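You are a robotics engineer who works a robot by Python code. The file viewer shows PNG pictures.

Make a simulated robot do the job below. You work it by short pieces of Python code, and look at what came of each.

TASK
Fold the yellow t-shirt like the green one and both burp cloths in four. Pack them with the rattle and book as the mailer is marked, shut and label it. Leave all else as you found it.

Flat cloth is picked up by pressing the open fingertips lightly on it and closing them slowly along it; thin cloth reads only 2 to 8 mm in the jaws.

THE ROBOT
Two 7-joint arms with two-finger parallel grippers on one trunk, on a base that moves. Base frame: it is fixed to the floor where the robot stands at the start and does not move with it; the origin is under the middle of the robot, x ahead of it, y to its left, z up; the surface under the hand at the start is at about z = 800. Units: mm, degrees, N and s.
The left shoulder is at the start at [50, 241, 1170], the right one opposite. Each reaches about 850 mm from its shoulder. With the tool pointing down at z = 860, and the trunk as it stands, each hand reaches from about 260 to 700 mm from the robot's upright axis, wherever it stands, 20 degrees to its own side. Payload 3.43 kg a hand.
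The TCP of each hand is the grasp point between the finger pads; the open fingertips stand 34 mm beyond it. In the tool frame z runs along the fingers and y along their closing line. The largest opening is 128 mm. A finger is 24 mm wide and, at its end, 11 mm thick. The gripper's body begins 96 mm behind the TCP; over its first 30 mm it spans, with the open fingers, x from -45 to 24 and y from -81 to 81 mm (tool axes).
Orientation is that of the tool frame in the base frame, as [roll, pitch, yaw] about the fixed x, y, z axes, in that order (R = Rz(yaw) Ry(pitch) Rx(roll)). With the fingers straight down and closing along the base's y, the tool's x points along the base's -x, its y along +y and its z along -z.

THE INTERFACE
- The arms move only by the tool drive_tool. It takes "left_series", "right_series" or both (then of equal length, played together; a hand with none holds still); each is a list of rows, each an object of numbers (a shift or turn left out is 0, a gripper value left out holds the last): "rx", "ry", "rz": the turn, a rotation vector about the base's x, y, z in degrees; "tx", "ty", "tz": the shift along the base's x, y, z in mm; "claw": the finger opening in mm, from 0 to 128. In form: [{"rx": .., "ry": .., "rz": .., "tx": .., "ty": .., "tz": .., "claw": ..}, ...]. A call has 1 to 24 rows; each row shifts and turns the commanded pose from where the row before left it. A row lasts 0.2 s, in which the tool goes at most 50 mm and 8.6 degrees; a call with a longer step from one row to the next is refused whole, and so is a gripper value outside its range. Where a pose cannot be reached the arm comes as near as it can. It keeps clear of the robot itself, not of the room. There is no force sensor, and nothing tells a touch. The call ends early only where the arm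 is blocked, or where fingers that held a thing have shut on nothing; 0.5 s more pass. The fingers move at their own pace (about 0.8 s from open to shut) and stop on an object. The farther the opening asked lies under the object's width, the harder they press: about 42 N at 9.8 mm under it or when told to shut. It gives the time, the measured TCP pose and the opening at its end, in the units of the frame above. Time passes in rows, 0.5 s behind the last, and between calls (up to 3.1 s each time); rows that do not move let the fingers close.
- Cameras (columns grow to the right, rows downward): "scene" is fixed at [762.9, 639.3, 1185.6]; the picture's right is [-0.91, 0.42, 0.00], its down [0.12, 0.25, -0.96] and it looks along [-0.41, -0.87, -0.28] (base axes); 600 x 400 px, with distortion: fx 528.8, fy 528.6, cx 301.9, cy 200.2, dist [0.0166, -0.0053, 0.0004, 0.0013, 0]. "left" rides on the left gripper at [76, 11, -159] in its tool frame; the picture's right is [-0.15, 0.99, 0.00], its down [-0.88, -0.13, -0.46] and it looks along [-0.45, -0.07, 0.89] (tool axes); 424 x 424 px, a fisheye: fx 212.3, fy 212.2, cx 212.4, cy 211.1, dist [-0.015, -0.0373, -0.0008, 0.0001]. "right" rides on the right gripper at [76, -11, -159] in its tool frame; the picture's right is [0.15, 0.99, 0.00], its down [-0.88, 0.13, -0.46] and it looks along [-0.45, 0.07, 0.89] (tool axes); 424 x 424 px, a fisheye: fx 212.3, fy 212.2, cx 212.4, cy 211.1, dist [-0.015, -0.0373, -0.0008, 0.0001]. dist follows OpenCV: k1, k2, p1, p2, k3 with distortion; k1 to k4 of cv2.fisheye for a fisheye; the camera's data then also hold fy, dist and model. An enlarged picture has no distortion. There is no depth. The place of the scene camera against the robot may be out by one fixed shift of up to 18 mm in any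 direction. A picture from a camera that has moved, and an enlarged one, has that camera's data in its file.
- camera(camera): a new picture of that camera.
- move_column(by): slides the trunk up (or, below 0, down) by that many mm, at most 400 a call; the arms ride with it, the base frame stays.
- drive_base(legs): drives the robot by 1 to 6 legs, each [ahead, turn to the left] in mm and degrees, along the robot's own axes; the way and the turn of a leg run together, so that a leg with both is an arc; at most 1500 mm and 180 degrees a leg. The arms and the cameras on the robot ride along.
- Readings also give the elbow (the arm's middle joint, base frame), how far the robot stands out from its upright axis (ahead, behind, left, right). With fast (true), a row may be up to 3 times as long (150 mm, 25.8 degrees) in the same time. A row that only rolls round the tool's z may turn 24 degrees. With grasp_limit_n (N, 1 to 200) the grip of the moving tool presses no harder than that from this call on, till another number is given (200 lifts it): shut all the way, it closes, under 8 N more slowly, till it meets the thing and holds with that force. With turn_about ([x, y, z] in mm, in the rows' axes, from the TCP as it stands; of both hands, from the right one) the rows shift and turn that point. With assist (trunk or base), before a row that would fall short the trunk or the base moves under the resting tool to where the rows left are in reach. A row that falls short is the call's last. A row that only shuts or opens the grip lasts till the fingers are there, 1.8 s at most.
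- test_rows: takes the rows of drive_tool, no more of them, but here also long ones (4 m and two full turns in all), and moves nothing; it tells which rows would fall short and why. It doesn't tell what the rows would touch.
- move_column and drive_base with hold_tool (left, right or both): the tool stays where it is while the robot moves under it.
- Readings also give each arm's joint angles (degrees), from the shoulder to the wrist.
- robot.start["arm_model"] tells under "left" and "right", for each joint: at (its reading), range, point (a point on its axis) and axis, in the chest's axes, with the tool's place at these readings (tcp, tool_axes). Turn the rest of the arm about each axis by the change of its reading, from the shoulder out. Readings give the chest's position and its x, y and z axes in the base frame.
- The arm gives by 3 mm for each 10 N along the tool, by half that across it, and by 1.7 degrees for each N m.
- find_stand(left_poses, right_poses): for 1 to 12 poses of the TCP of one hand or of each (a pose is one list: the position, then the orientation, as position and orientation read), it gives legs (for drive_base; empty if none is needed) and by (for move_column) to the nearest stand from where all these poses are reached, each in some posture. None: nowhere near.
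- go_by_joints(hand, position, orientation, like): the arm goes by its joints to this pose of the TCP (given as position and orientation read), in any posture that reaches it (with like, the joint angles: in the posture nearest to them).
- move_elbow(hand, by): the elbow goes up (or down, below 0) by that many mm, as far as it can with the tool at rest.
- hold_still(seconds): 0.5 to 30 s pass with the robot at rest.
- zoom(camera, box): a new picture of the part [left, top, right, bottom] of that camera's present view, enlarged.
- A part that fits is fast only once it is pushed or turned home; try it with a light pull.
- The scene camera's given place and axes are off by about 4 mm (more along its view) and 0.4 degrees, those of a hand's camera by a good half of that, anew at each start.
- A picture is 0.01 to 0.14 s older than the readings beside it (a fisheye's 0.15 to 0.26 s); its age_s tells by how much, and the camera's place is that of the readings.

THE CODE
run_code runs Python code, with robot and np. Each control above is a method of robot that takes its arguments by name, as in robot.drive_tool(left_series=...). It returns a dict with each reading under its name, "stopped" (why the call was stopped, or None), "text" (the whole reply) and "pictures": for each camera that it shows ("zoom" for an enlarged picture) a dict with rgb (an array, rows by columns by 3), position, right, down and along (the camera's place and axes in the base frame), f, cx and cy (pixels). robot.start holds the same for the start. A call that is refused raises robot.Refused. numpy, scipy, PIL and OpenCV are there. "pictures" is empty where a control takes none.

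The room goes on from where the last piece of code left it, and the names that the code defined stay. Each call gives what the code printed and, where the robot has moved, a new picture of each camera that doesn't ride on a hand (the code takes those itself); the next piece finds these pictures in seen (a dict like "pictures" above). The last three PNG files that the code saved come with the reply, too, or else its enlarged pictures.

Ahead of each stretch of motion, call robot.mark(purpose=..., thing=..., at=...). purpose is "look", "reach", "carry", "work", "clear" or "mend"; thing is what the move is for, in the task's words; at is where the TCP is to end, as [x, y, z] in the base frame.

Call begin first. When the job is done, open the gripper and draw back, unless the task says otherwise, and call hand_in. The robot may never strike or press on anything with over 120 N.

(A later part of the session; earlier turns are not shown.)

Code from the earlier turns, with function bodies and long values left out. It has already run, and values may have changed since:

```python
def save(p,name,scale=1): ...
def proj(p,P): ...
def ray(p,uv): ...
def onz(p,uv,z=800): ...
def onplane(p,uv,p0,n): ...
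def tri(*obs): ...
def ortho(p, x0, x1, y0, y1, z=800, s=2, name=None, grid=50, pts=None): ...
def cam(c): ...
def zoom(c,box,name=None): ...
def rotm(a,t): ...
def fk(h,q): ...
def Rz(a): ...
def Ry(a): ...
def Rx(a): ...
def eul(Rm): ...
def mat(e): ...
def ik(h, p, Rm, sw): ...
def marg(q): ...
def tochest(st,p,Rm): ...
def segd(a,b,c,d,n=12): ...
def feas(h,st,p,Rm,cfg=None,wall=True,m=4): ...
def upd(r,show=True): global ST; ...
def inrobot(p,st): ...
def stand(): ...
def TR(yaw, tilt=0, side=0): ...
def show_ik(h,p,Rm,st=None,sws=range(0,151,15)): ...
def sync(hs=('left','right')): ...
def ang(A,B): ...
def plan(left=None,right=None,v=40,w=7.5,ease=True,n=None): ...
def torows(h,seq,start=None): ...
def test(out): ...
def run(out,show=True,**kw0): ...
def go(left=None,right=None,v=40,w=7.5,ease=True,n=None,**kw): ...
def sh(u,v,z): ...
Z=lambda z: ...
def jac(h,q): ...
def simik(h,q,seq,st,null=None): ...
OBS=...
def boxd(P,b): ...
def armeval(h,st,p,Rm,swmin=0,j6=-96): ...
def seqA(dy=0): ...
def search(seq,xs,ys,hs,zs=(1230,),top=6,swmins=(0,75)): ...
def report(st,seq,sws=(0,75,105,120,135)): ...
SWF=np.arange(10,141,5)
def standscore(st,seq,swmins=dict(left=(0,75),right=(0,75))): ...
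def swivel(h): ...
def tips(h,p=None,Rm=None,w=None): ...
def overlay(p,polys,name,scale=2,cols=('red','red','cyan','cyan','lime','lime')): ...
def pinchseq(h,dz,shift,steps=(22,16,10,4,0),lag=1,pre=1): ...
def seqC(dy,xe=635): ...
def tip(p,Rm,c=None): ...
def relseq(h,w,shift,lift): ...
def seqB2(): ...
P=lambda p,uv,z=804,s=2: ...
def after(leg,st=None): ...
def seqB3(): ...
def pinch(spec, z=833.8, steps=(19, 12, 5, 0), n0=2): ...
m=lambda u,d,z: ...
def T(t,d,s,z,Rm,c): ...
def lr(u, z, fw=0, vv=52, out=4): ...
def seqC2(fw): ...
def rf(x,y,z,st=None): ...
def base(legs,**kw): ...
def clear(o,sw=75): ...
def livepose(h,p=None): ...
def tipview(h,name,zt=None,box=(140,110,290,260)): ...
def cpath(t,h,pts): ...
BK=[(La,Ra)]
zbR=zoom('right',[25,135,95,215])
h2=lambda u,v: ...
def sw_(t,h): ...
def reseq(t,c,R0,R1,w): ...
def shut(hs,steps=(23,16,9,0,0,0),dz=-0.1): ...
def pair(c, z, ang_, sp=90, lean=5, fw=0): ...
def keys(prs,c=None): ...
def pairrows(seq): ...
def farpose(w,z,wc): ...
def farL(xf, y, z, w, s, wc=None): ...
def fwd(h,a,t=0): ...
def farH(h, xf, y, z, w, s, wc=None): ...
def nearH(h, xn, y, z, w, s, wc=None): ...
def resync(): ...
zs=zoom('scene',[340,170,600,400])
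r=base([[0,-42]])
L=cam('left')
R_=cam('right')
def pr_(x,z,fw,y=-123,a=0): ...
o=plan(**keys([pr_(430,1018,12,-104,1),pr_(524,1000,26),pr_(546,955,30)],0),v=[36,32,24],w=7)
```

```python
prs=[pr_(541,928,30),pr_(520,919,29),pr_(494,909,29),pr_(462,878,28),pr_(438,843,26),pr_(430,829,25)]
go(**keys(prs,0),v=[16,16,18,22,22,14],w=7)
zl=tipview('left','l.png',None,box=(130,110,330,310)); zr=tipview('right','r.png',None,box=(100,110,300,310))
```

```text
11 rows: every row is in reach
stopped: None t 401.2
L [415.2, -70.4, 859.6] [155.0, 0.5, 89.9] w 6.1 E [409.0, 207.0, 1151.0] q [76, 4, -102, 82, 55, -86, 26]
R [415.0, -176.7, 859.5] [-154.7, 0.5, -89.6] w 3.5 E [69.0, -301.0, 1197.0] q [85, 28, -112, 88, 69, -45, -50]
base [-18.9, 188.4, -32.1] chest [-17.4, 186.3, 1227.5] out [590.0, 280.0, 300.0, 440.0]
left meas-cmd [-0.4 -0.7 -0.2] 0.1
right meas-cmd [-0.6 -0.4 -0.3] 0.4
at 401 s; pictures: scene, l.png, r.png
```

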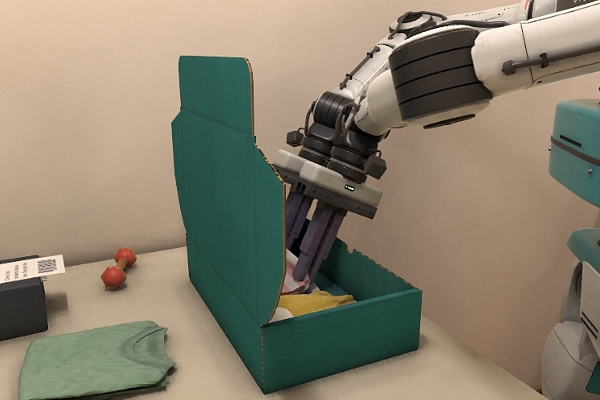

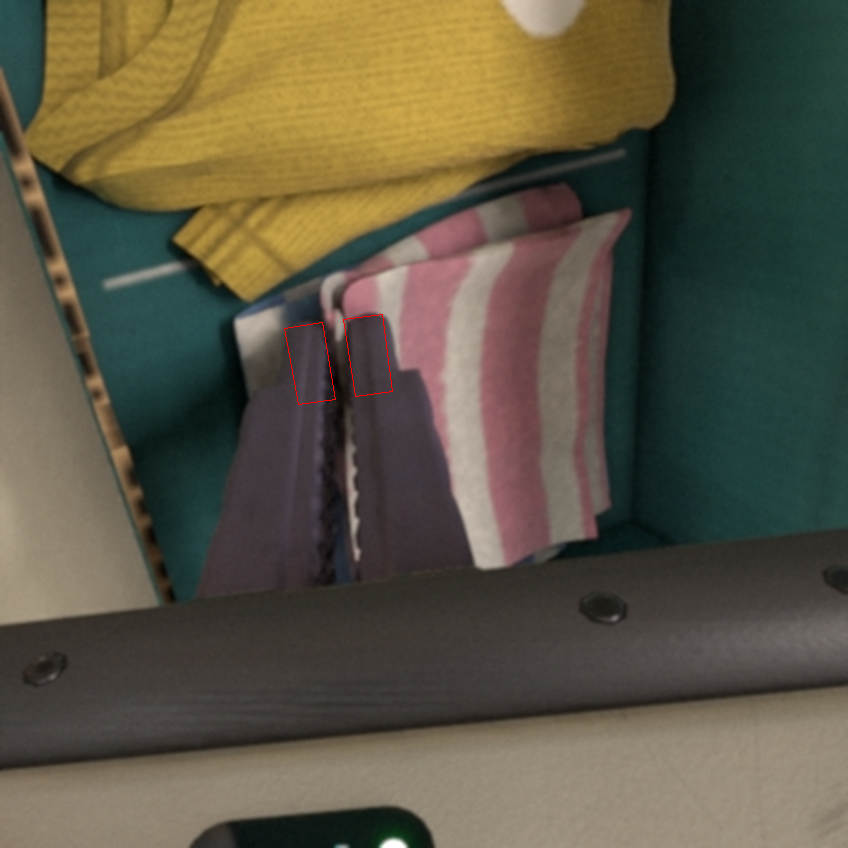

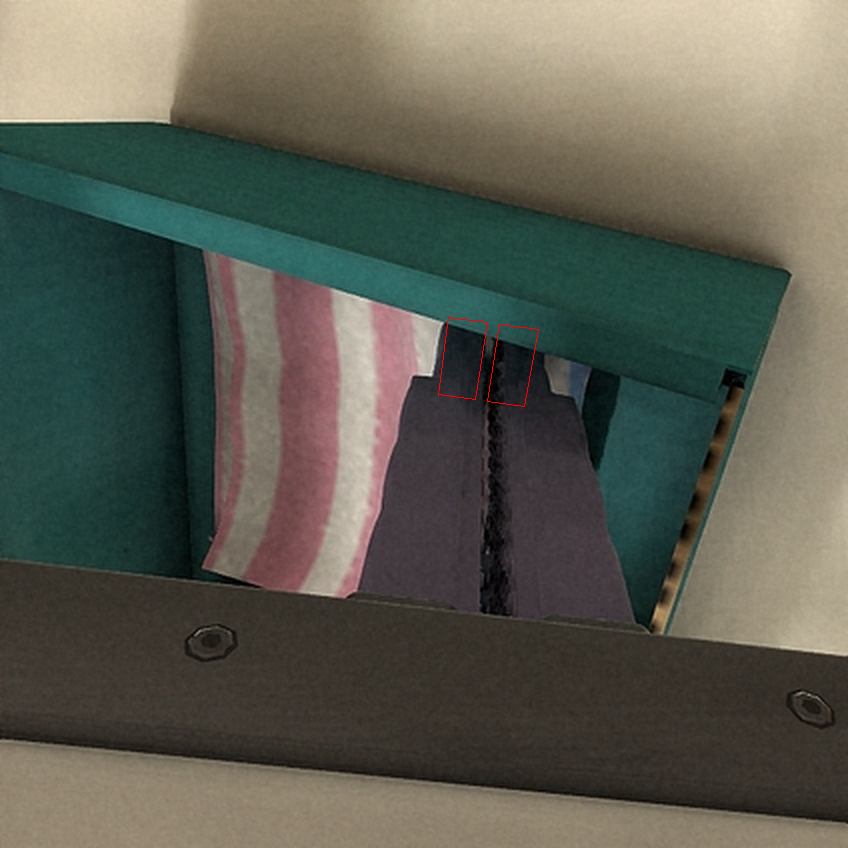

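```python
zs=zoom('scene',[80,225,160,305]); save(zs,'s.png',2)
zs2=zoom('scene',[150,40,310,290]); save(zs2,'s2.png',2)
print(BK if 'BK' in globals() else None)
save(zbR,'b.png',2)
```

```text
[({'position': array([ 459.5,  671.4, 1105.9]), 'right': array([ 0.9657, -0.2362,  0.1079]), 'down': array([-0.2582, -0.8271,  0.4992]), 'along': array([-0.0287, -0.51  , -0.8597]), 'f': 212.3, 'cx': 212.4, 'cy': 211.1, 'fy': 212.2, 'dist': array([-0.015 , -0.0373, -0.0008,  0.0001]), 'model': 'fisheye', 'age_s': 0.174, 'rgb': array([[[0, 0, 0],
        [1, 1, 1],
        [0, 0, 0],
        ...,
        [0, 0, 0],
        [0, 1, 0],
        [0, 0, 0]],

       [[1, 1, 1],
        [2, 3, 1],
        [1, 1, 1],
        ...,
        [0, 0, 0],
        [0, 0, 0],
        [0, 1, 0]],

       [[1, 1, 1],
        [3, 4, 2],
        [1, 2, 1],
        ...,
        [0, 0, 0],
        [0, 0, 0],
        [0, 0, 0]],

       ...,

       [[1, 2, 2],
        [0, 1, 1],
        [0, 0, 0],
        ...,
        [0, 0, 0],
        [0, 0, 1],
        [2, 2, 0]],

       [[0, 0, 0],
        [0, 0, 0],
        [0, 0, 0],
        ...,
        [0, 1, 0],
        [2, 1, 2],
        [2, 1, 2]],

       [[0, 1, 0],
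        [1, 0, 0],
        [1, 1, 1],
        ...,
        [2, 3, 1],
        [1, 1, 0],
        [0, 1, 0]]], shape=(424, 424, 3), dtype=uint8)}, {'position': array([ 426.9,  395.1, 1106.6]), 'right': array([-0.9932, -0.0436, -0.1077]), 'down': array([-0.0918,  0.8624,  0.498 ]), 'along': array([ 0.0711,  0.5045, -0.8605]), 'f': 212.3, 'cx': 212.4, 'cy': 211.1, 'fy': 212.2, 'dist': array([-0.015 , -0.0373, -0.0008,  0.0001]), 'model': 'fisheye', 'age_s': 0.174, 'rgb': array([[[0, 0, 0],
        [0, 0, 0],
        [0, 0, 0],
        ...,
        [0, 1, 1],
        [0, 1, 1],
        [0, 0, 0]],

       [[0, 0, 0],
        [0, 0, 0],
        [0, 0, 0],
        ...,
        [2, 3, 2],
        [2, 3, 2],
        [0, 0, 0]],

       [[3, 4, 5],
        [2, 0, 1],
        [4, 4, 2],
        ...,
        [0, 1, 0],
        [3, 5, 3],
        [1, 1, 1]],

       ...,

       [[0, 1, 2],
        [1, 0, 1],
        [4, 1, 3],
        ...,
        [0, 0, 1],
        [2, 2, 2],
        [0, 0, 0]],

       [[0, 0, 0],
        [0, 0, 1],
        [2, 0, 2],
        ...,
        [0, 0, 0],
        [1, 0, 0],
        [4, 2, 4]],

       [[0, 2, 0],
        [0, 0, 0],
        [4, 4, 2],
        ...,
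        [0, 0, 0],
        [0, 0, 0],
        [4, 5, 4]]], shape=(424, 424, 3), dtype=uint8)})]
at 401 s; pictures: s.png, s2.png, b.png
```

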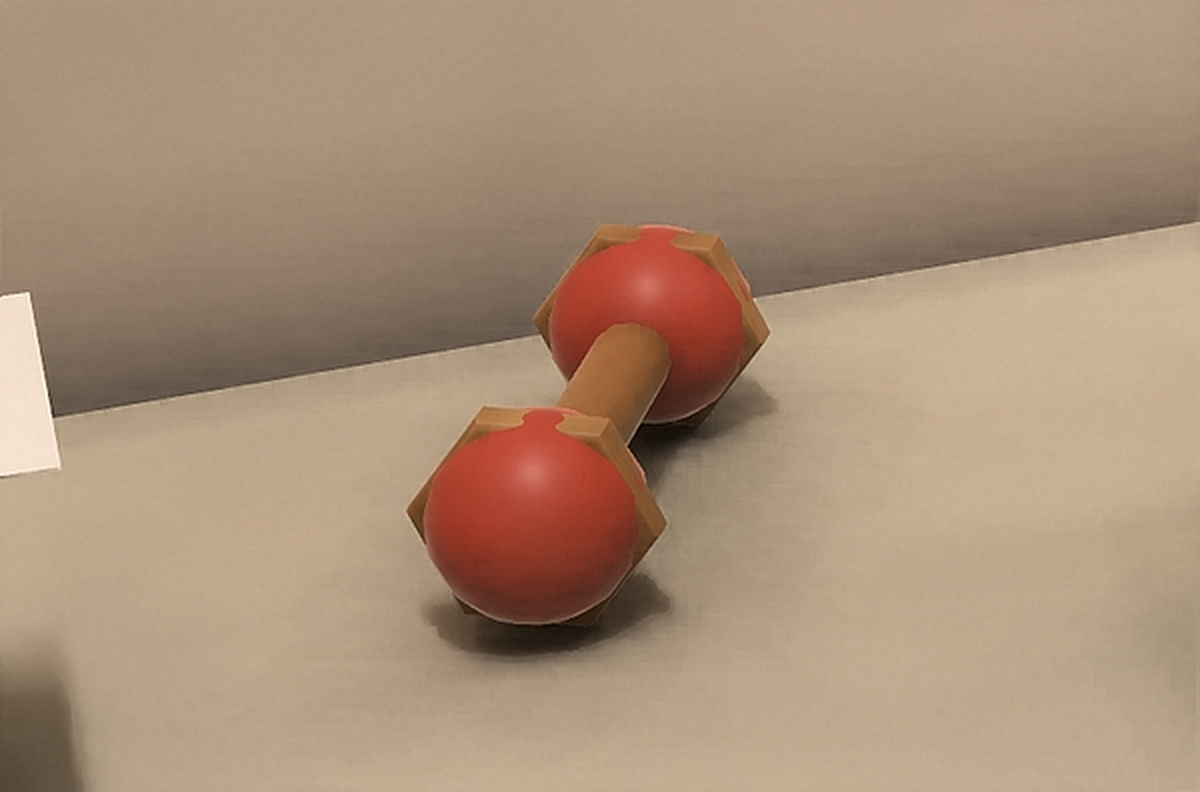

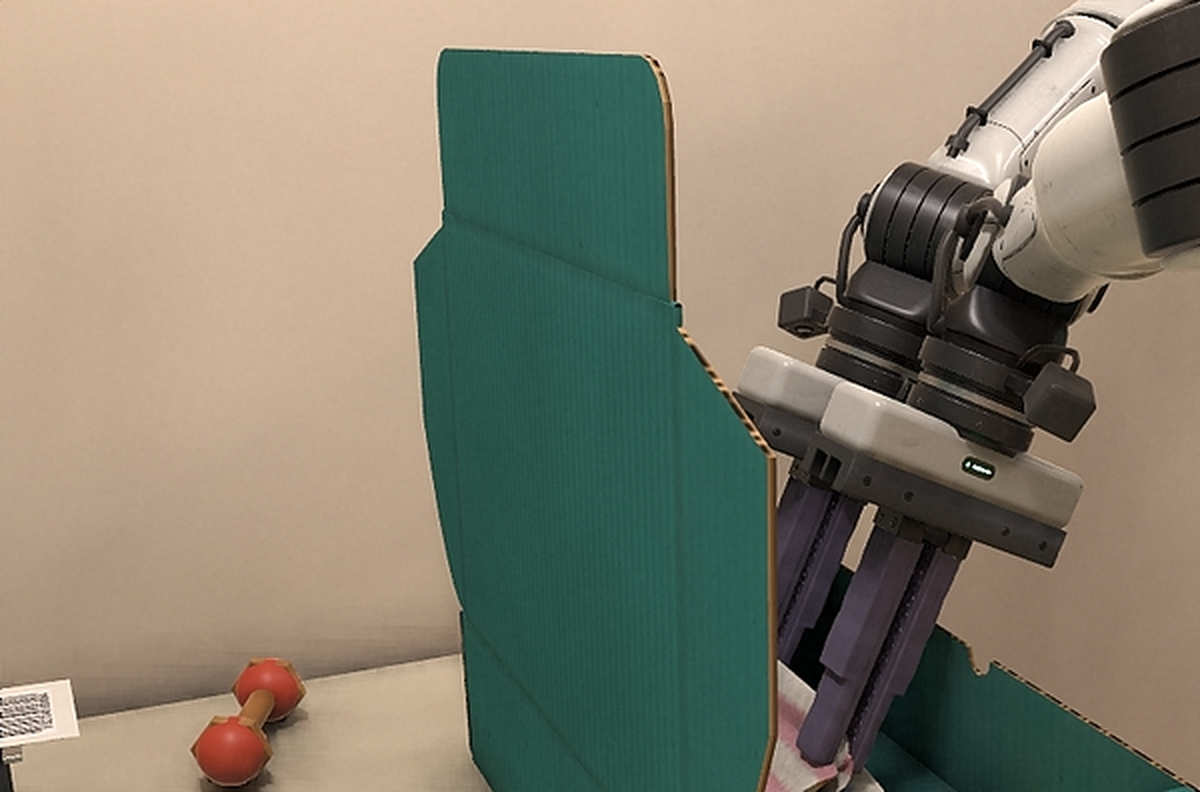

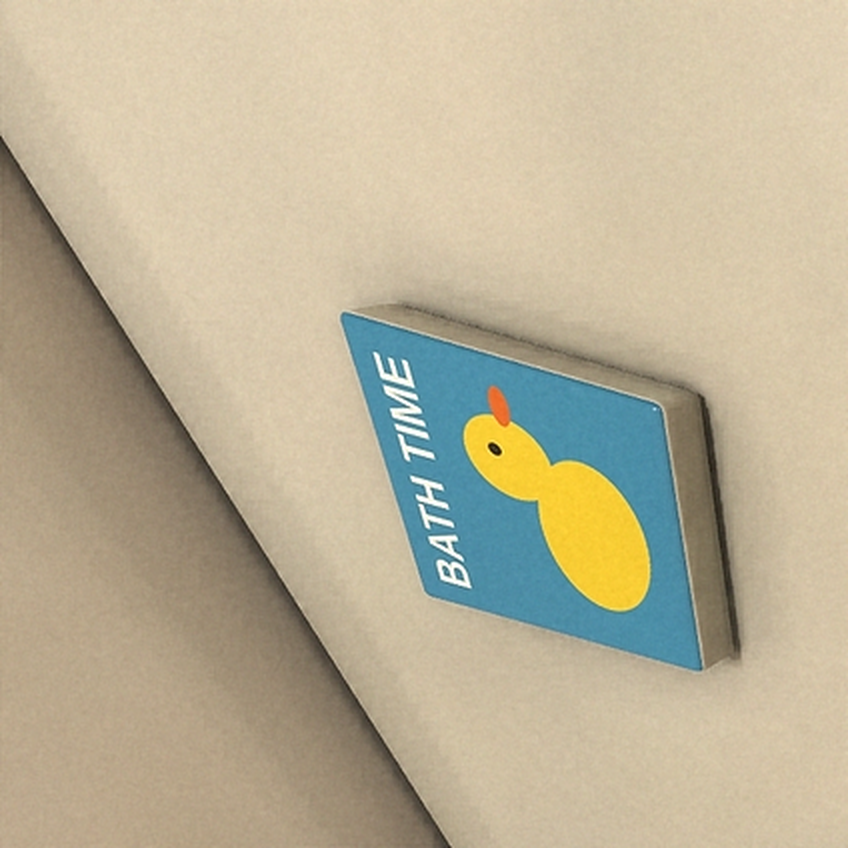

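```python
for z in(819,821,823):
    a=P(zs,(536,517),z);b=P(zs,(652,326),z);print(z,a,b,np.linalg.norm(a-b))
print('diam',218/2/zs['f']*np.linalg.norm(P(zs,(536,517),821)-zs['position']))
print('tri far ball',tri((zs,h2(652,326)),(R_,h2(150,105))))
for z in(816,820): print([P(zbR,uv,z).round(0).tolist() for uv in[(341,313),(662,404),(704,671),(426,593)]])
print('bottom',P(zbR,(703,391),800),P(zbR,(736,652),800))
n=np.array([1,0,0.])
for uv in[(414,262),(444,222),(446,210),(440,55),(463,610),(425,420)]: print(uv,onplane(zs2,h2(*uv),np.array([580,0,0.]),n).round(0))
print(swivel('left'),swivel('right'))
print(robot.start['arm_model']['right'] if False else [j['range'] for j in robot.start['arm_model']['right']['joints']] if 'joints' in robot.start['arm_model']['right'] else robot.start['arm_model']['right'].keys())
```

```text
819 [ 705.2 -225.6  819. ] [ 676.6 -304.8  819. ] 84.20570051962042
821 [ 705.5 -220.9  821. ] [ 677.  -299.6  821. ] 83.70149341558968
823 [ 705.9 -216.2  823. ] [ 677.5 -294.5  823. ] 83.29135609413501
diam 38.99721851039651
tri far ball (array([ 674.6, -320. ,  812.3]), array([1., 1.]))
[[808.0, 461.0, 816.0], [710.0, 482.0, 816.0], [732.0, 579.0, 816.0], [830.0, 557.0, 816.0]]
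[[803.0, 460.0, 820.0], [706.0, 481.0, 820.0], [728.0, 576.0, 820.0], [824.0, 555.0, 820.0]]
bottom [709.7 481.8 800. ] [732.2 579.4 800. ]
(414, 262) [ 580. -294. 1060.]
(444, 222) [ 580. -211. 1090.]
(446, 210) [ 580. -204. 1096.]
(440, 55) [ 580. -196. 1171.]
(463, 610) [ 580. -225.  879.]
(425, 420) [ 580. -293.  970.]
91 105
dict_keys(['at', 'range', 'point', 'axis', 'slides', 'tcp', 'tool_axes'])
at 401 s; pictures: none, as the robot has not moved
```

```python
import inspect
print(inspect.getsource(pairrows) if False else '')
robot.mark(purpose="clear", thing="pink burp cloth", at=[412,-123,944])
r=pairrows([(pr_(430,829,24.5),9),(pr_(430,829.5,24),18),(pr_(429,832,23.5),22),(pr_(423,842,23),22)])
print(r if not isinstance(r,dict) else r.get('stopped'))
a=cam('left'); b=cam('right'); save(a,'l',2); save(b,'r',2)
```

```text
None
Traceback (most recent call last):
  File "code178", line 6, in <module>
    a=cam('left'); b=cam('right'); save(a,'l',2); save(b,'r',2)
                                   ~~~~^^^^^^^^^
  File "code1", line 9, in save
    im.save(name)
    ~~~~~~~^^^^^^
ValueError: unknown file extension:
at 401 s; pictures: none, as the robot has not moved
```

```python
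print(r['left']); 
robot.mark(purpose="clear", thing="pink burp cloth", at=[412,-123,944])
res=run(r)
a=cam('left'); b=cam('right'); save(a,'l.png',2); save(b,'r.png',2)
```

```text
[(array([415.90096662, -69.70329779, 859.93750516]), array([[ 3.61883530e-03,  9.09961271e-01,  4.14677452e-01],
       [ 9.99961923e-01,  1.11022302e-16, -8.72653550e-03],
       [-7.94080933e-03,  4.14693243e-01, -9.09926622e-01]]), 9), (array([416.1714807 , -69.70329779, 860.55936287]), array([[ 3.54940175e-03,  9.13545458e-01,  4.06721156e-01],
       [ 9.99961923e-01,  1.11022302e-16, -8.72653550e-03],
       [-7.97208687e-03,  4.06736643e-01, -9.13510673e-01]]), 18), (array([415.44304788, -69.70329779, 863.17885529]), array([[ 3.47969790e-03,  9.17060074e-01,  3.98733886e-01],
       [ 9.99961923e-01,  1.11022302e-16, -8.72653550e-03],
       [-8.00275729e-03,  3.98749069e-01, -9.17025156e-01]]), 22), (array([409.71564748, -69.70329779, 873.29597332]), array([[ 3.40972906e-03,  9.20504853e-01,  3.90716251e-01],
       [ 9.99961923e-01,  1.11022302e-16, -8.72653550e-03],
       [-8.03281828e-03,  3.90731128e-01, -9.20469803e-01]]), 22)]
stopped: None t 402.8
L [409.2, -70.6, 873.3] [156.9, 0.7, 90.0] w 22.1 E [413.0, 208.0, 1161.0] q [78, 5, -101, 83, 58, -86, 26]
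R [409.0, -176.4, 873.0] [-156.8, 0.6, -89.6] w 22.4 E [70.0, -302.0, 1211.0] q [88, 28, -113, 90, 73, -47, -51]
base [-18.9, 188.4, -32.1] chest [-17.5, 186.3, 1227.9] out [590.0, 280.0, 300.0, 440.0]
left meas-cmd [-0.5 -0.9  0. ] 0.3
right meas-cmd [-0.7 -0.1 -0.3] 0.3
at 403 s; pictures: scene, l.png, r.png
```

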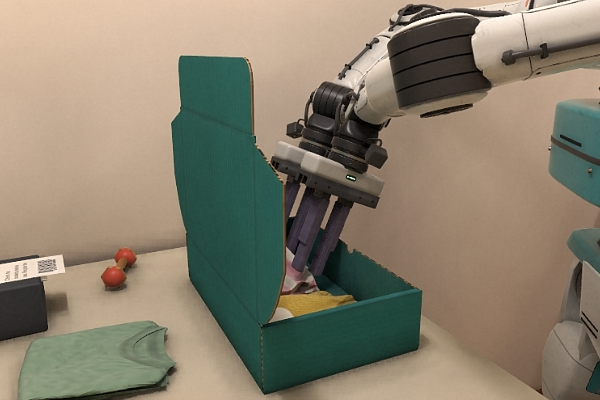

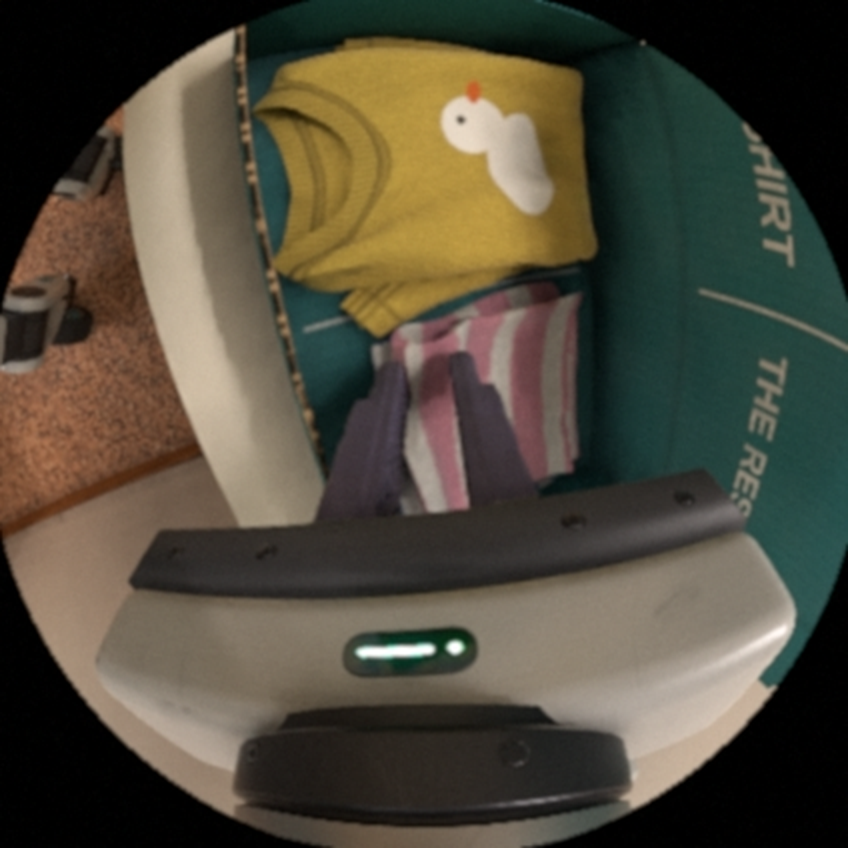

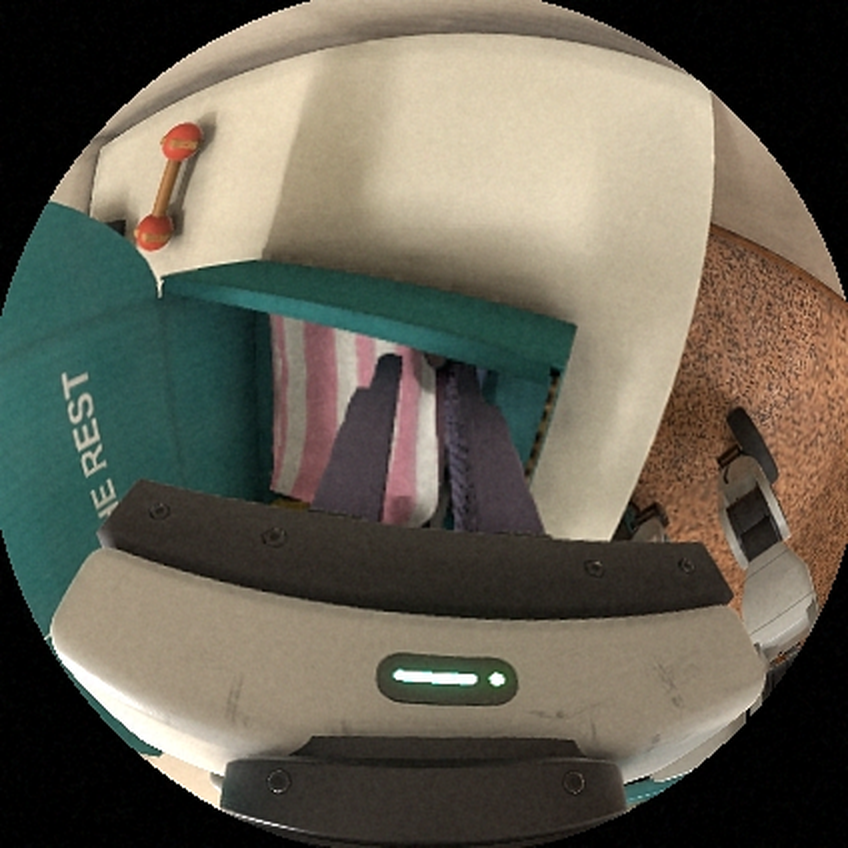

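```python
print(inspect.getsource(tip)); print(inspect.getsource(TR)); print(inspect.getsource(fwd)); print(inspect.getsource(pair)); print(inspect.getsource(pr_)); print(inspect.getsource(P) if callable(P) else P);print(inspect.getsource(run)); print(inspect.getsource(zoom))
for uv in [(183,141),(153,233)]:
    print(onz(b,(uv[0]/2-0.25,uv[1]/2-0.25),820))
z1=zoom('right',[50,45,130,135]); save(z1,'z1.png',1)
z2=zoom('scene',[0,220,160,330]); save(z2,'z2.png',1)
```

```text
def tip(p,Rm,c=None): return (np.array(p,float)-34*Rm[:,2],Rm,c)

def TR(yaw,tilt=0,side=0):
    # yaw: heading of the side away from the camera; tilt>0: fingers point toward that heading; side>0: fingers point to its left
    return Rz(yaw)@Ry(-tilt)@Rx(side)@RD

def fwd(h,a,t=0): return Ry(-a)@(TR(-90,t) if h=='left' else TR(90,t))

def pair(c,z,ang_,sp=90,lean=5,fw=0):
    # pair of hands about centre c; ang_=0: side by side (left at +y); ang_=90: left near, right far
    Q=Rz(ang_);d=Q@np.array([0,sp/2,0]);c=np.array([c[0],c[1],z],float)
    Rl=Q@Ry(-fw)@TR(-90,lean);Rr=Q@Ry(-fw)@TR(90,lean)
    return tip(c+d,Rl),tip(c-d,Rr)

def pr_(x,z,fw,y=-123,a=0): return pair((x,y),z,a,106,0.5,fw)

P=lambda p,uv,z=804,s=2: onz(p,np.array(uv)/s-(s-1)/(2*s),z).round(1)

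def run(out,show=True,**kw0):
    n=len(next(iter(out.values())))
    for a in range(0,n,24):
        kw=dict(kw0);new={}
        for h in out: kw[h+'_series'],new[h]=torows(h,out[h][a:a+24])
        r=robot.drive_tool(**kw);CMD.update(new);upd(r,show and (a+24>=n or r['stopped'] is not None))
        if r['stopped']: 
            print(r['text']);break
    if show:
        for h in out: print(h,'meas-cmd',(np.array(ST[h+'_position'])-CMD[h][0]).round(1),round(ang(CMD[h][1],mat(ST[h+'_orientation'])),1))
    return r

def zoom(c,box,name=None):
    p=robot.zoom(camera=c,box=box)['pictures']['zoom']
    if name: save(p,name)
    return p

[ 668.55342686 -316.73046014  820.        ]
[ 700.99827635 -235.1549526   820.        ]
at 403 s; pictures: z1.png, z2.png
```

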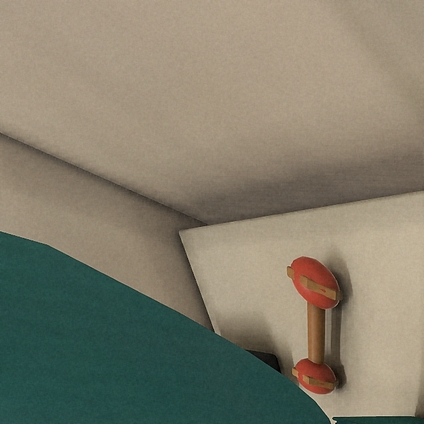

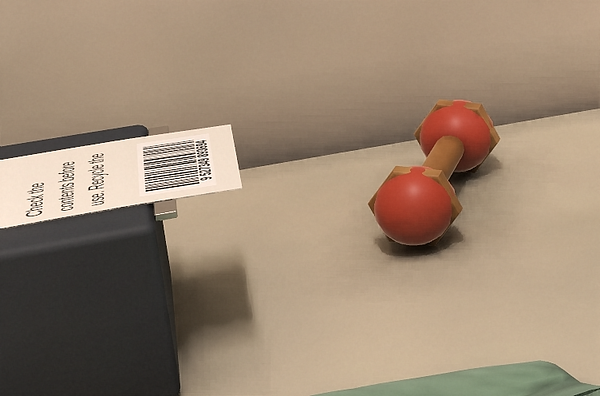

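```python
print(tri((z2,(415,205)),(z1,(315,376))), tri((z2,(458,133)),(z1,(315,283))))
for zz in (820,823):
    print(zz,onz(z2,(415,205),zz),onz(z2,(458,133),zz),onz(z1,(315,376),zz),onz(z1,(315,283),zz))
z3=zoom('scene',[0,240,80,300]); save(z3,'z3.png',1)
s=cam('scene')
print(s['position'],z2['position'])
```

```text
(array([ 704.9, -235.9,  816.1]), array([1., 1.])) (array([ 675.1, -317.8,  816.5]), array([0.8, 0.8]))
820 [ 705.20256413 -224.23041858  820.        ] [ 675.76046225 -306.67145863  820.        ] [ 700.20466844 -236.50965435  820.        ] [ 671.20449876 -317.17803293  820.        ]
823 [ 705.67601136 -217.14455628  823.        ] [ 676.47550222 -298.90911078  823.        ] [ 695.14909867 -236.77621151  823.        ] [ 666.57623994 -316.25595975  823.        ]
[ 762.9  639.3 1185.6] [ 762.9  639.3 1185.6]
at 403 s; pictures: z3.png
```

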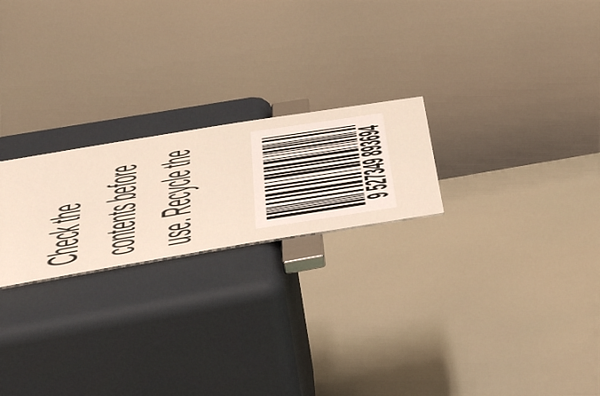

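```python
OBS['flapR']=([574,-294,900],[588,-200,1064]); OBS['lid']=([573,-211,800],[587,125,1175]); OBS['flap']=([570,125,900],[584,200,1066])
for h in ('left','right'):
    print(h,[ (round(j['range'][0]),round(j['range'][1])) for j in robot.start['arm_model'][h]['joints']] if 'joints' in robot.start['arm_model'][h] else robot.start['arm_model'][h])
RC=np.array([688,-276.])
def ratR(z,fw=0,sd=0,flip=False,xy=RC):
    R_=Rz(-20.3)@Ry(-fw)@(TR(90,sd) if not flip else TR(-90,sd))
    return tip([xy[0],xy[1],z],R_)
BC=np.array([770,520.])
def bookR(z,fw=15,xy=BC): return tip([xy[0],xy[1],z],TR(-12.5,fw))
for flip in (False,True):
  for fw,sd in ((0,0),(10,0),(0,-10),(0,10)):
    print('flip',flip,fw,sd)
    seq=[(bookR(804,15),ratR(806,fw,sd,flip)),(None,ratR(1100,fw,sd,flip,(600,-290)))]
    search(seq,[160,180,200,215],[100,140,180,220,260],[-20,-10,0,10,20],top=2,swmins=dict(left=(0,75),right=(105,120)))
```

```text
left {'at': [84.48, 45.14, -79.71, 100.5, -92.65, 96.95, -125.12], 'range': [[-66.0, 170.0], [-23.0, 147.0], [-147.0, 147.0], [2.0, 144.0], [-164.0, 164.0], [-115.0, 115.0], [-172.0, 172.0]], 'point': [[50.0, 176.8, 0.0], [50.0, 241.2, 0.0], [115.3, 307.1, -6.3], [281.9, 447.0, -18.8], [353.2, 380.5, -8.1], [469.7, 214.9, 16.6], [469.7, 214.9, -38.4]], 'axis': [[0.0, -1.0, 0.0], [0.0962, 0.0, 0.9954], [-0.7021, -0.7088, 0.0679], [0.0313, -0.126, -0.9915], [-0.5715, 0.8116, -0.1212], [0.8177, 0.5757, -0.0007], [0.0005, 0.0005, 1.0]], 'slides': [False, False, False, False, False, False, False], 'tcp': [469.6, 214.8, -219.4], 'tool_axes': [[-1.0, -0.0005, 0.0005], [-0.0005, 1.0, -0.0005], [-0.0005, -0.0005, -1.0]]}
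right {'at': [64.32, 20.6, -51.75, 88.2, 62.42, -115.16, 53.1], 'range': [[-66.0, 170.0], [-23.0, 147.0], [-147.0, 147.0], [2.0, 144.0], [-164.0, 164.0], [-115.0, 115.0], [-172.0, 172.0]], 'point': [[50.0, -176.7, 0.0], [50.0, -241.1, 0.0], [128.5, -273.9, -37.7], [321.9, -335.5, -117.0], [390.6, -273.6, -84.5], [501.5, -125.9, 2.2], [501.5, -125.9, -52.8]], 'axis': [[0.0, -1.0, 0.0], [-0.4333, 0.0, -0.9012], [0.8436, -0.3519, -0.4056], [0.144, -0.5795, 0.8022], [0.5436, 0.7237, 0.4252], [0.7996, -0.6005, -0.0001], [0.0, 0.0001, -1.0]], 'slides': [False, False, False, False, False, False, False], 'tcp': [501.5, -125.9, -233.8], 'tool_axes': [[-1.0, 0.0, 0.0], [0.0, 1.0, 0.0001], [0.0, 0.0001, -1.0]]}
flip False 0 0
((-8, 'right0 flapR sw105'), (180, 180, -10, 1230))
((-10, 'right0 flapR sw105'), (160, 180, -10, 1230))

flip False 10 0
((-28, 'right0 flapR sw105'), (160, 140, -20, 1230))
((-28, 'right0 flapR sw105'), (160, 180, -20, 1230))

flip False 0 -10
((-9, 'right0 lid sw120'), (180, 140, -10, 1230))
((-18, 'right0 lid sw120'), (160, 140, -10, 1230))

flip False 0 10
((-30, 'right1 rwall sw105'), (160, 140, -10, 1230))
((-43, 'right1 rwall sw105'), (160, 100, -20, 1230))

flip True 0 0
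((-8, 'right0 flapR sw105'), (180, 180, -10, 1230))
((-10, 'right0 flapR sw105'), (160, 180, -10, 1230))

flip True 10 0
((-28, 'right0 flapR sw105'), (160, 140, -20, 1230))
((-28, 'right0 flapR sw105'), (160, 180, -20, 1230))

flip True 0 -10
((-30, 'right1 rwall sw105'), (160, 140, -10, 1230))
((-43, 'right1 rwall sw105'), (160, 100, -20, 1230))

flip True 0 10
((-9, 'right0 lid sw120'), (180, 140, -10, 1230))
((-18, 'right0 lid sw120'), (160, 140, -10, 1230))
at 403 s; pictures: none, as the robot has not moved
```

```python
import itertools
res=[]
for x,y,hd in itertools.product([170,190,210],[80,110,140,170,200],[-20,-10,0,10]):
    if x+40*np.cos(np.radians(hd))+180*abs(np.sin(np.radians(hd)))>268: continue
    st=(x,y,hd,1228)
    for fw,sd in itertools.product([-10,-5,0,5],[-10,-5,0,5,10]):
        p,R_,_=ratR(807,fw,sd)
        for sw in (100,110,120,130,140):
            e=armeval('right',st,p,R_,sw)
            if e is None: continue
            res.append((round(e['cl']),e['k'],st,fw,sd,e['sw'],e['E'].round().tolist(),e['q'].round().tolist()))
res.sort(key=lambda r:-r[0])
for r in res[:25]: print(r)
```

```text
(33, 'rwall', (170, 140, 10, 1228), -10, 0, np.int64(130), [482.0, -307.0, 1239.0], [98.0, 57.0, -140.0, 65.0, 121.0, -64.0, -65.0])
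(30, 'flapR', (190, 80, -10, 1228), -10, 0, np.int64(140), [476.0, -304.0, 1230.0], [93.0, 19.0, -143.0, 49.0, 137.0, -65.0, -66.0])
(30, 'flapR', (190, 140, 0, 1228), -10, 0, np.int64(130), [476.0, -303.0, 1231.0], [94.0, 43.0, -135.0, 59.0, 123.0, -65.0, -66.0])
(30, 'lid', (190, 140, 10, 1228), -10, -5, np.int64(130), [499.0, -309.0, 1248.0], [102.0, 57.0, -142.0, 72.0, 115.0, -64.0, -57.0])
(29, 'lid', (190, 170, 10, 1228), -10, 0, np.int64(130), [483.0, -294.0, 1242.0], [101.0, 62.0, -142.0, 67.0, 120.0, -63.0, -68.0])
(29, 'flapR', (190, 170, 10, 1228), -10, 5, np.int64(130), [474.0, -302.0, 1240.0], [101.0, 64.0, -142.0, 66.0, 125.0, -62.0, -73.0])
(28, 'flapR', (170, 110, 0, 1228), -10, 0, np.int64(130), [474.0, -311.0, 1226.0], [93.0, 38.0, -134.0, 55.0, 124.0, -66.0, -64.0])
(27, 'lid', (170, 140, 10, 1228), -10, -5, np.int64(120), [481.0, -309.0, 1219.0], [91.0, 58.0, -125.0, 65.0, 107.0, -71.0, -58.0])
(27, 'flapR', (190, 170, 10, 1228), -10, 0, np.int64(120), [471.0, -305.0, 1221.0], [92.0, 65.0, -126.0, 67.0, 111.0, -68.0, -65.0])
(27, 'lid', (210, 140, 0, 1228), -10, -5, np.int64(130), [494.0, -306.0, 1241.0], [97.0, 44.0, -137.0, 66.0, 117.0, -65.0, -58.0])
(27, 'lid', (210, 170, 0, 1228), -10, 0, np.int64(130), [479.0, -292.0, 1235.0], [96.0, 48.0, -137.0, 62.0, 122.0, -65.0, -68.0])
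(26, 'rwall', (190, 110, 0, 1228), -10, -5, np.int64(130), [491.0, -314.0, 1235.0], [95.0, 39.0, -136.0, 63.0, 118.0, -66.0, -57.0])
(26, 'flapR', (190, 140, 0, 1228), -10, 5, np.int64(130), [468.0, -312.0, 1230.0], [94.0, 45.0, -136.0, 59.0, 128.0, -64.0, -71.0])
(26, 'rwall', (210, 110, 0, 1228), -10, -10, np.int64(130), [511.0, -314.0, 1242.0], [97.0, 39.0, -137.0, 69.0, 113.0, -67.0, -50.0])
(26, 'flapR', (210, 170, 0, 1228), -10, 5, np.int64(130), [470.0, -300.0, 1233.0], [95.0, 50.0, -137.0, 61.0, 127.0, -64.0, -73.0])
(25, 'flapR', (170, 170, 10, 1228), -10, 5, np.int64(130), [469.0, -290.0, 1230.0], [96.0, 61.0, -138.0, 59.0, 127.0, -65.0, -75.0])
(25, 'flapR', (210, 170, 0, 1228), -5, 0, np.int64(130), [465.0, -304.0, 1249.0], [100.0, 51.0, -140.0, 71.0, 117.0, -58.0, -62.0])
(24, 'lid', (170, 140, 0, 1228), -10, 0, np.int64(130), [469.0, -287.0, 1219.0], [91.0, 39.0, -133.0, 51.0, 125.0, -68.0, -69.0])
(24, 'rwall', (170, 140, 10, 1228), -10, 5, np.int64(130), [473.0, -316.0, 1238.0], [98.0, 59.0, -140.0, 64.0, 126.0, -62.0, -70.0])
(24, 'flapR', (170, 170, 10, 1228), -10, 0, np.int64(120), [466.0, -292.0, 1214.0], [89.0, 62.0, -123.0, 60.0, 112.0, -70.0, -68.0])
(24, 'rwall', (190, 80, -10, 1228), -10, 0, np.int64(130), [469.0, -316.0, 1217.0], [90.0, 22.0, -133.0, 49.0, 126.0, -68.0, -63.0])
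(24, 'flapR', (190, 140, 0, 1228), -10, 0, np.int64(120), [467.0, -313.0, 1213.0], [89.0, 46.0, -123.0, 59.0, 113.0, -70.0, -63.0])
(24, 'rwall', (190, 140, 0, 1228), -5, 0, np.int64(130), [464.0, -316.0, 1246.0], [98.0, 46.0, -139.0, 68.0, 118.0, -58.0, -60.0])
(24, 'rwall', (210, 140, 0, 1228), -10, 0, np.int64(130), [484.0, -316.0, 1241.0], [97.0, 46.0, -138.0, 66.0, 121.0, -63.0, -63.0])
(24, 'flapR', (210, 170, 0, 1228), -10, 0, np.int64(120), [468.0, -302.0, 1216.0], [90.0, 51.0, -124.0, 62.0, 112.0, -69.0, -65.0])
at 403 s; pictures: none, as the robot has not moved
```

```python
res=[]
for x,y,hd in itertools.product([170,190,210,225],[130,160,190,220],[-10,-5,0,5,10,15]):
    if x+40*np.cos(np.radians(hd))+180*abs(np.sin(np.radians(hd)))>268: continue
    st=(x,y,hd,1228)
    for fw,sd in itertools.product([-20,-15,-10],[-10,-5,0,5]):
        p,R_,_=ratR(807,fw,sd)
        es=[armeval('right',st,p,R_,sw) for sw in (105,115,125)]
        if any(e is None for e in es): continue
        res.append((min(round(e['cl']) for e in es),[(round(e['cl']),e['k']) for e in es],st,fw,sd,es[1]['E'].round().tolist(),es[1]['q'].round().tolist()))
res.sort(key=lambda r:-r[0])
for r in res[:20]: print(r)
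print(SWF)
```

```text
(19, [(19, 'flapR'), (26, 'lid'), (21, 'lid')], (190, 130, 10, 1228), -15, -10, [508.0, -310.0, 1203.0], [85.0, 56.0, -116.0, 64.0, 102.0, -80.0, -55.0])
(19, [(19, 'rwall'), (25, 'rwall'), (24, 'lid')], (210, 130, 5, 1228), -15, -10, [509.0, -315.0, 1203.0], [86.0, 51.0, -117.0, 65.0, 102.0, -80.0, -54.0])
(19, [(19, 'flapR'), (25, 'rwall'), (24, 'lid')], (225, 130, 0, 1228), -15, -10, [508.0, -315.0, 1202.0], [86.0, 44.0, -117.0, 63.0, 103.0, -80.0, -54.0])
(18, [(18, 'flapR'), (27, 'flapR'), (35, 'rwall')], (190, 130, 10, 1228), -20, 0, [504.0, -312.0, 1191.0], [81.0, 57.0, -112.0, 54.0, 113.0, -82.0, -67.0])
(18, [(18, 'flapR'), (31, 'flapR'), (28, 'lid')], (210, 130, 5, 1228), -20, -5, [513.0, -309.0, 1192.0], [83.0, 49.0, -114.0, 55.0, 109.0, -83.0, -63.0])
(18, [(18, 'rwall'), (22, 'rwall'), (30, 'rwall')], (225, 130, 0, 1228), -20, 0, [504.0, -318.0, 1191.0], [83.0, 45.0, -115.0, 54.0, 113.0, -81.0, -66.0])
(17, [(17, 'flapR'), (30, 'flapR'), (23, 'lid')], (190, 130, 10, 1228), -20, -5, [513.0, -303.0, 1191.0], [81.0, 54.0, -113.0, 54.0, 109.0, -83.0, -64.0])
(17, [(17, 'rwall'), (22, 'rwall'), (29, 'rwall')], (210, 130, 5, 1228), -20, 0, [505.0, -318.0, 1193.0], [82.0, 52.0, -114.0, 55.0, 113.0, -81.0, -66.0])
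(17, [(17, 'flapR'), (29, 'flapR'), (27, 'lid')], (225, 130, 0, 1228), -20, -5, [513.0, -308.0, 1191.0], [83.0, 43.0, -115.0, 54.0, 110.0, -83.0, -63.0])
(16, [(16, 'flapR'), (24, 'lid'), (17, 'lid')], (170, 130, 15, 1228), -20, -5, [511.0, -294.0, 1190.0], [80.0, 59.0, -111.0, 53.0, 109.0, -84.0, -66.0])
(16, [(16, 'flapR'), (25, 'flapR'), (29, 'lid')], (170, 130, 15, 1228), -20, 0, [503.0, -304.0, 1190.0], [79.0, 62.0, -110.0, 52.0, 113.0, -82.0, -69.0])
(16, [(18, 'flapR'), (21, 'lid'), (16, 'lid')], (170, 130, 15, 1228), -15, -10, [506.0, -303.0, 1202.0], [84.0, 61.0, -115.0, 63.0, 102.0, -80.0, -57.0])
(16, [(16, 'rwall'), (19, 'rwall'), (27, 'rwall')], (190, 130, 10, 1228), -20, 5, [495.0, -321.0, 1190.0], [80.0, 59.0, -111.0, 53.0, 117.0, -80.0, -71.0])
(15, [(15, 'flapR'), (23, 'flapR'), (27, 'rwall')], (170, 130, 15, 1228), -20, 5, [495.0, -311.0, 1188.0], [78.0, 64.0, -108.0, 51.0, 117.0, -81.0, -72.0])
(15, [(15, 'flapR'), (27, 'flapR'), (29, 'lid')], (170, 130, 15, 1228), -15, -5, [496.0, -313.0, 1203.0], [84.0, 64.0, -114.0, 63.0, 106.0, -78.0, -60.0])
(15, [(15, 'flapR'), (23, 'flapR'), (29, 'lid')], (210, 130, 0, 1228), -20, 0, [501.0, -303.0, 1184.0], [82.0, 41.0, -114.0, 47.0, 114.0, -83.0, -69.0])
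(15, [(16, 'flapR'), (21, 'lid'), (15, 'lid')], (210, 130, 0, 1228), -15, -10, [503.0, -302.0, 1196.0], [85.0, 41.0, -116.0, 58.0, 103.0, -81.0, -57.0])
(15, [(15, 'flapR'), (23, 'flapR'), (19, 'lid')], (210, 160, 5, 1228), -20, 0, [502.0, -290.0, 1187.0], [81.0, 52.0, -112.0, 50.0, 112.0, -83.0, -71.0])
(14, [(14, 'flapR'), (23, 'rwall'), (21, 'lid')], (170, 130, 15, 1228), -10, -10, [492.0, -317.0, 1212.0], [87.0, 65.0, -118.0, 72.0, 98.0, -75.0, -51.0])
(14, [(14, 'flapR'), (22, 'flapR'), (26, 'lid')], (190, 130, 5, 1228), -20, 0, [500.0, -299.0, 1184.0], [81.0, 47.0, -112.0, 46.0, 114.0, -83.0, -70.0])
[ 10  15  20  25  30  35  40  45  50  55  60  65  70  75  80  85  90  95
 100 105 110 115 120 125 130 135 140]
at 403 s; pictures: none, as the robot has not moved
```

```python
S0=stand(); print(S0)
def arc(st,L,turn,f=1.0):
    a=np.radians(turn*f); l=L*f
    ch=l if abs(a)<1e-6 else 2*l/a*np.sin(a/2)
    d=np.radians(st[2])+a/2
    return (st[0]+ch*np.cos(d),st[1]+ch*np.sin(d),st[2]+turn*f,st[3])
def ride(st0,st1,pp):
    Q=Rz(st1[2]-st0[2]); o0=np.array([st0[0],st0[1],0]);o1=np.array([st1[0],st1[1],0])
    return (Q@(pp[0]-o0)+o1,Q@pp[1],pp[2] if len(pp)>2 else None)
S1=arc(S0,218,41); print(S1)
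for t in [(450,-120,1100),(500,-150,1100),(500,-120,1130),(520,-180,1150),(560,-220,1150),(580,-270,1130),(580,-290,1120),(600,-150,1200),(620,-220,1200),(660,-280,1120),(700,-285,1000)]:
  for fw,sd in ((15,-10),(0,-10),(15,-20)):
    pp=tip(t,Rz(-20.3)@Ry(-fw)@TR(90,sd))
    s=''
    for sw in (105,115,125):
        e=armeval('right',S1,pp[0],pp[1],sw,-110)
        s+=' | none' if e is None else f" | sw{e['sw']} {e['k']} {e['cl']:.0f} j6 {e['q'][5]:.0f} j3 {e['q'][2]:.0f}"
    print(t,fw,sd,s)
```

```text
(-17.5, 186.3, np.float64(-32.005383208083494), 1227.9)
(np.float64(191.59081882567367), np.float64(143.73953349907106), np.float64(8.994616791916506), 1227.9)
(450, -120, 1100) 15 -10  | none | none | none
(450, -120, 1100) 0 -10  | none | none | none
(450, -120, 1100) 15 -20  | none | none | none
(500, -150, 1100) 15 -10  | none | none | none
(500, -150, 1100) 0 -10  | none | none | none
(500, -150, 1100) 15 -20  | none | none | none
(500, -120, 1130) 15 -10  | none | none | none
(500, -120, 1130) 0 -10  | sw105 rwall -2 j6 -102 j3 -133 | none | none
(500, -120, 1130) 15 -20  | sw110 rwall 32 j6 -109 j3 -112 | sw115 rwall 36 j6 -105 j3 -119 | sw125 rwall 49 j6 -97 j3 -132
(520, -180, 1150) 15 -10  | none | none | none
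(520, -180, 1150) 0 -10  | none | none | none
(520, -180, 1150) 15 -20  | none | none | none
(560, -220, 1150) 15 -10  | none | none | none
(560, -220, 1150) 0 -10  | none | none | none
(560, -220, 1150) 15 -20  | none | none | none
(580, -270, 1130) 15 -10  | none | none | none
(580, -270, 1130) 0 -10  | none | none | none
(580, -270, 1130) 15 -20  | none | none | none
(580, -290, 1120) 15 -10  | none | none | none
(580, -290, 1120) 0 -10  | none | none | none
(580, -290, 1120) 15 -20  | none | none | none
(600, -150, 1200) 15 -10  | sw105 rwall 15 j6 -105 j3 -129 | none | none
(600, -150, 1200) 0 -10  | sw105 rwall 28 j6 -110 j3 -129 | sw115 rwall 43 j6 -103 j3 -143 | none
(600, -150, 1200) 15 -20  | sw115 rwall 49 j6 -108 j3 -130 | sw115 rwall 49 j6 -108 j3 -130 | sw125 rwall 67 j6 -101 j3 -141
(620, -220, 1200) 15 -10  | none | none | none
(620, -220, 1200) 0 -10  | sw105 rwall 15 j6 -109 j3 -143 | none | none
(620, -220, 1200) 15 -20  | sw110 rwall 20 j6 -107 j3 -142 | none | none
(660, -280, 1120) 15 -10  | none | none | none
(660, -280, 1120) 0 -10  | none | none | none
(660, -280, 1120) 15 -20  | none | none | none
(700, -285, 1000) 15 -10  | none | none | none
(700, -285, 1000) 0 -10  | sw105 rwall -5 j6 -90 j3 -133 | none | none
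(700, -285, 1000) 15 -20  | sw105 rwall -9 j6 -90 j3 -134 | none | none
at 403 s; pictures: none, as the robot has not moved
```

```python
import time
t0=time.time()
for i in range(100): armeval('right',S1,pp[0],pp[1],100)
print((time.time()-t0)/100)
z4=zoom('scene',[150,40,330,160]); save(z4,'z4.png',1)
```

```text
0.0004198455810546875
at 403 s; pictures: z4.png
```

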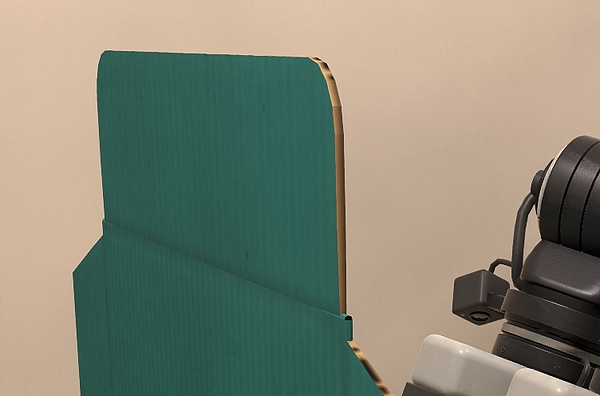

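```python
import heapq
OB2={'lid':([573,-211,800],[587,125,1098]),'tuck':([573,-205,1098],[587,122,1175]),'flapR':([574,-294,900],[588,-200,1064]),'flapR2':([574,-255,900],[588,-200,1082]),
     'rwall':OBS['rwall'],'far':OBS['far'],'printer':([775,-270,800],[915,-110,905]),'box':([360,-218,800],[580,135,884])}
def handpts(h,c=40,rattle=True):
    s=1 if h=='left' else -1; L=[]
    for sg in(1,-1):
        for z,r in((26,11),(0,14),(-30,17),(-60,19),(-85,20)): L.append((0,sg*(c/2+r*0.7),z,r))
    for y in(-50,-25,0,25,50): L.append((0,y,-115,25))
    L+= [(-25,-20,-118,24),(-25,20,-118,24),(0,0,-155,45),(0,0,-195,50),(76,11*s,-162,27),(50,8*s,-175,25)]
    if rattle: L+=[(43,0,22,23),(-43,0,22,23)]
    L=np.array(L,float);return L[:,:3],L[:,3]
HP,HR=handpts('right')
SW2=np.arange(60,145,5)
def full(h,st,p,Rm,hp=HP,hr=HR,ob=OB2,pref=(100,120),j6=-105,det=False):
    pc,Rc=tochest(st,p,Rm);r=ik(h,pc,Rc,SW2)
    if r is None: return -999
    q,E,W=r;qq=np.where((q[:,0,5]<0)[:,None],q[:,0],q[:,1])
    ok=(qq[:,5]>=j6)&(marg(qq[:,:])>5)
    if not ok.any() or qq[0,3]<24: return -999
    idx=np.where(ok)[0]; sel={idx[np.argmin(abs(SW2[idx]-v))] for v in pref}
    Q=Rz(st[2]);o_=np.array([st[0],st[1],st[3]]);Ww=Q@W+o_;Sw=Q@np.array([50,241*(1 if h=='left' else -1),0])+o_
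    t=np.linspace(0,1,7)[:,None];rad=np.r_[[60]*6,72,72,60,[55]*5]
    pts=[hp@Rm.T+p];rr=[hr]
    for i in sel:
        Ew=Q@E[i]+o_;pts+=[Sw+(Ew-Sw)*t,Ew+(Ww-Ew)*t];rr.append(rad)
    pts=np.vstack(pts);rr=np.concatenate(rr)
    cl={k:(boxd(pts,b)-rr) for k,b in ob.items()};k=min(cl,key=lambda k:cl[k].min())
    if det: return round(cl[k].min()),k,int(cl[k].argmin()),[int(SW2[i]) for i in sorted(sel)],(int(SW2[idx[0]]),int(SW2[idx[-1]]))
    return cl[k].min()
GX=np.arange(480,731,35);GY=np.arange(-335,-104,30);GZ=np.arange(850,1231,35);GF=np.array([-20,-10,0,10,20,30,40]);GS=np.array([-30,-20,-10,0])
RM={(f,s):Rz(-20.3)@Ry(-f)@TR(90,s) for f in GF for s in GS}
def maximin(st,start,goalf):
    G=(GX,GY,GZ,GF,GS);cache={}
    def val(i):
        if i not in cache:
            R_=RM[(GF[i[3]],GS[i[4]])];p=np.array([GX[i[0]],GY[i[1]],GZ[i[2]]],float)-34*R_[:,2]
            cache[i]=full('right',st,p,R_)
        return cache[i]
    s=tuple(int(np.argmin(abs(g-v))) for g,v in zip(G,start))
    pq=[(-min(val(s),30),0,s,None)];seen_={}
    while pq:
        c,n,i,par=heapq.heappop(pq)
        if i in seen_: continue
        seen_[i]=par
        if goalf([g[j] for g,j in zip(G,i)]):
            path=[]
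            while i is not None: path.append([int(g[j]) for g,j in zip(G,i)]+[round(val(i))]);i=seen_[i]
            return -c,path
        for d in range(5):
            for e in(1,-1):
                j=list(i);j[d]+=e
                if 0<=j[d]<len(G[d]):
                    j=tuple(j)
                    if j not in seen_:
                        v=val(j)
                        if v>-30: heapq.heappush(pq,(max(c,-v),n+1,j,i))
    return None,[]
t0=time.time()
for st in [(192,144,9,1228),(190,170,10,1228),(200,200,10,1228)]:
    c,path=maximin(st,(725,-275,850,-20,-10),lambda v:v[0]<=515)
    print(st,c,time.time()-t0); print(path)
```

```text
(192, 144, 9, 1228) -15.015382805056817 2.5371103286743164
[[515, -125, 1130, 10, -10, -3], [550, -125, 1130, 10, -10, -15], [550, -125, 1130, 20, -10, -14], [585, -125, 1130, 20, -10, -15], [585, -155, 1130, 20, -10, -15], [620, -155, 1130, 20, -10, -14], [620, -185, 1130, 20, -10, -15], [620, -185, 1130, 10, -10, -12], [620, -185, 1130, 0, -10, -7], [620, -185, 1095, 0, -10, -10], [620, -215, 1095, 0, -10, -13], [620, -215, 1095, -10, -10, -2], [620, -215, 1060, -10, -10, -7], [620, -245, 1060, -10, -10, -14], [655, -245, 1060, -10, -10, 5], [655, -275, 1060, -10, -10, -1], [655, -275, 1025, -10, -10, -9], [655, -275, 990, -10, -10, -12], [655, -275, 955, -10, -10, -13], [655, -275, 920, -10, -10, -13], [655, -275, 885, -10, -10, -11], [655, -275, 850, -10, -10, -7], [655, -275, 850, -20, -10, 16], [690, -275, 850, -20, -10, 12], [725, -275, 850, -20, -10, -15]]
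(190, 170, 10, 1228) -37.00561928412859 3.2197840213775635
[[515, -335, 850, -20, -10, -23], [550, -335, 850, -20, -10, -16], [550, -305, 850, -20, -10, -25], [550, -275, 850, -20, -10, -25], [585, -275, 850, -20, -10, -17], [620, -275, 850, -20, -10, 6], [655, -275, 850, -20, -10, 17], [690, -275, 850, -20, -10, 3], [725, -275, 850, -20, -10, -37]]
(200, 200, 10, 1228) -50.21524810813968 3.824831485748291
[[515, -335, 850, -20, -10, -17], [550, -335, 850, -20, -10, -16], [550, -305, 850, -20, -10, -25], [550, -275, 850, -20, -10, -25], [585, -275, 850, -20, -10, -17], [620, -275, 850, -20, -10, 6], [655, -275, 850, -20, -10, 9], [690, -275, 850, -20, -10, -11], [725, -275, 850, -20, -10, -50]]
at 403 s; pictures: none, as the robot has not moved
```

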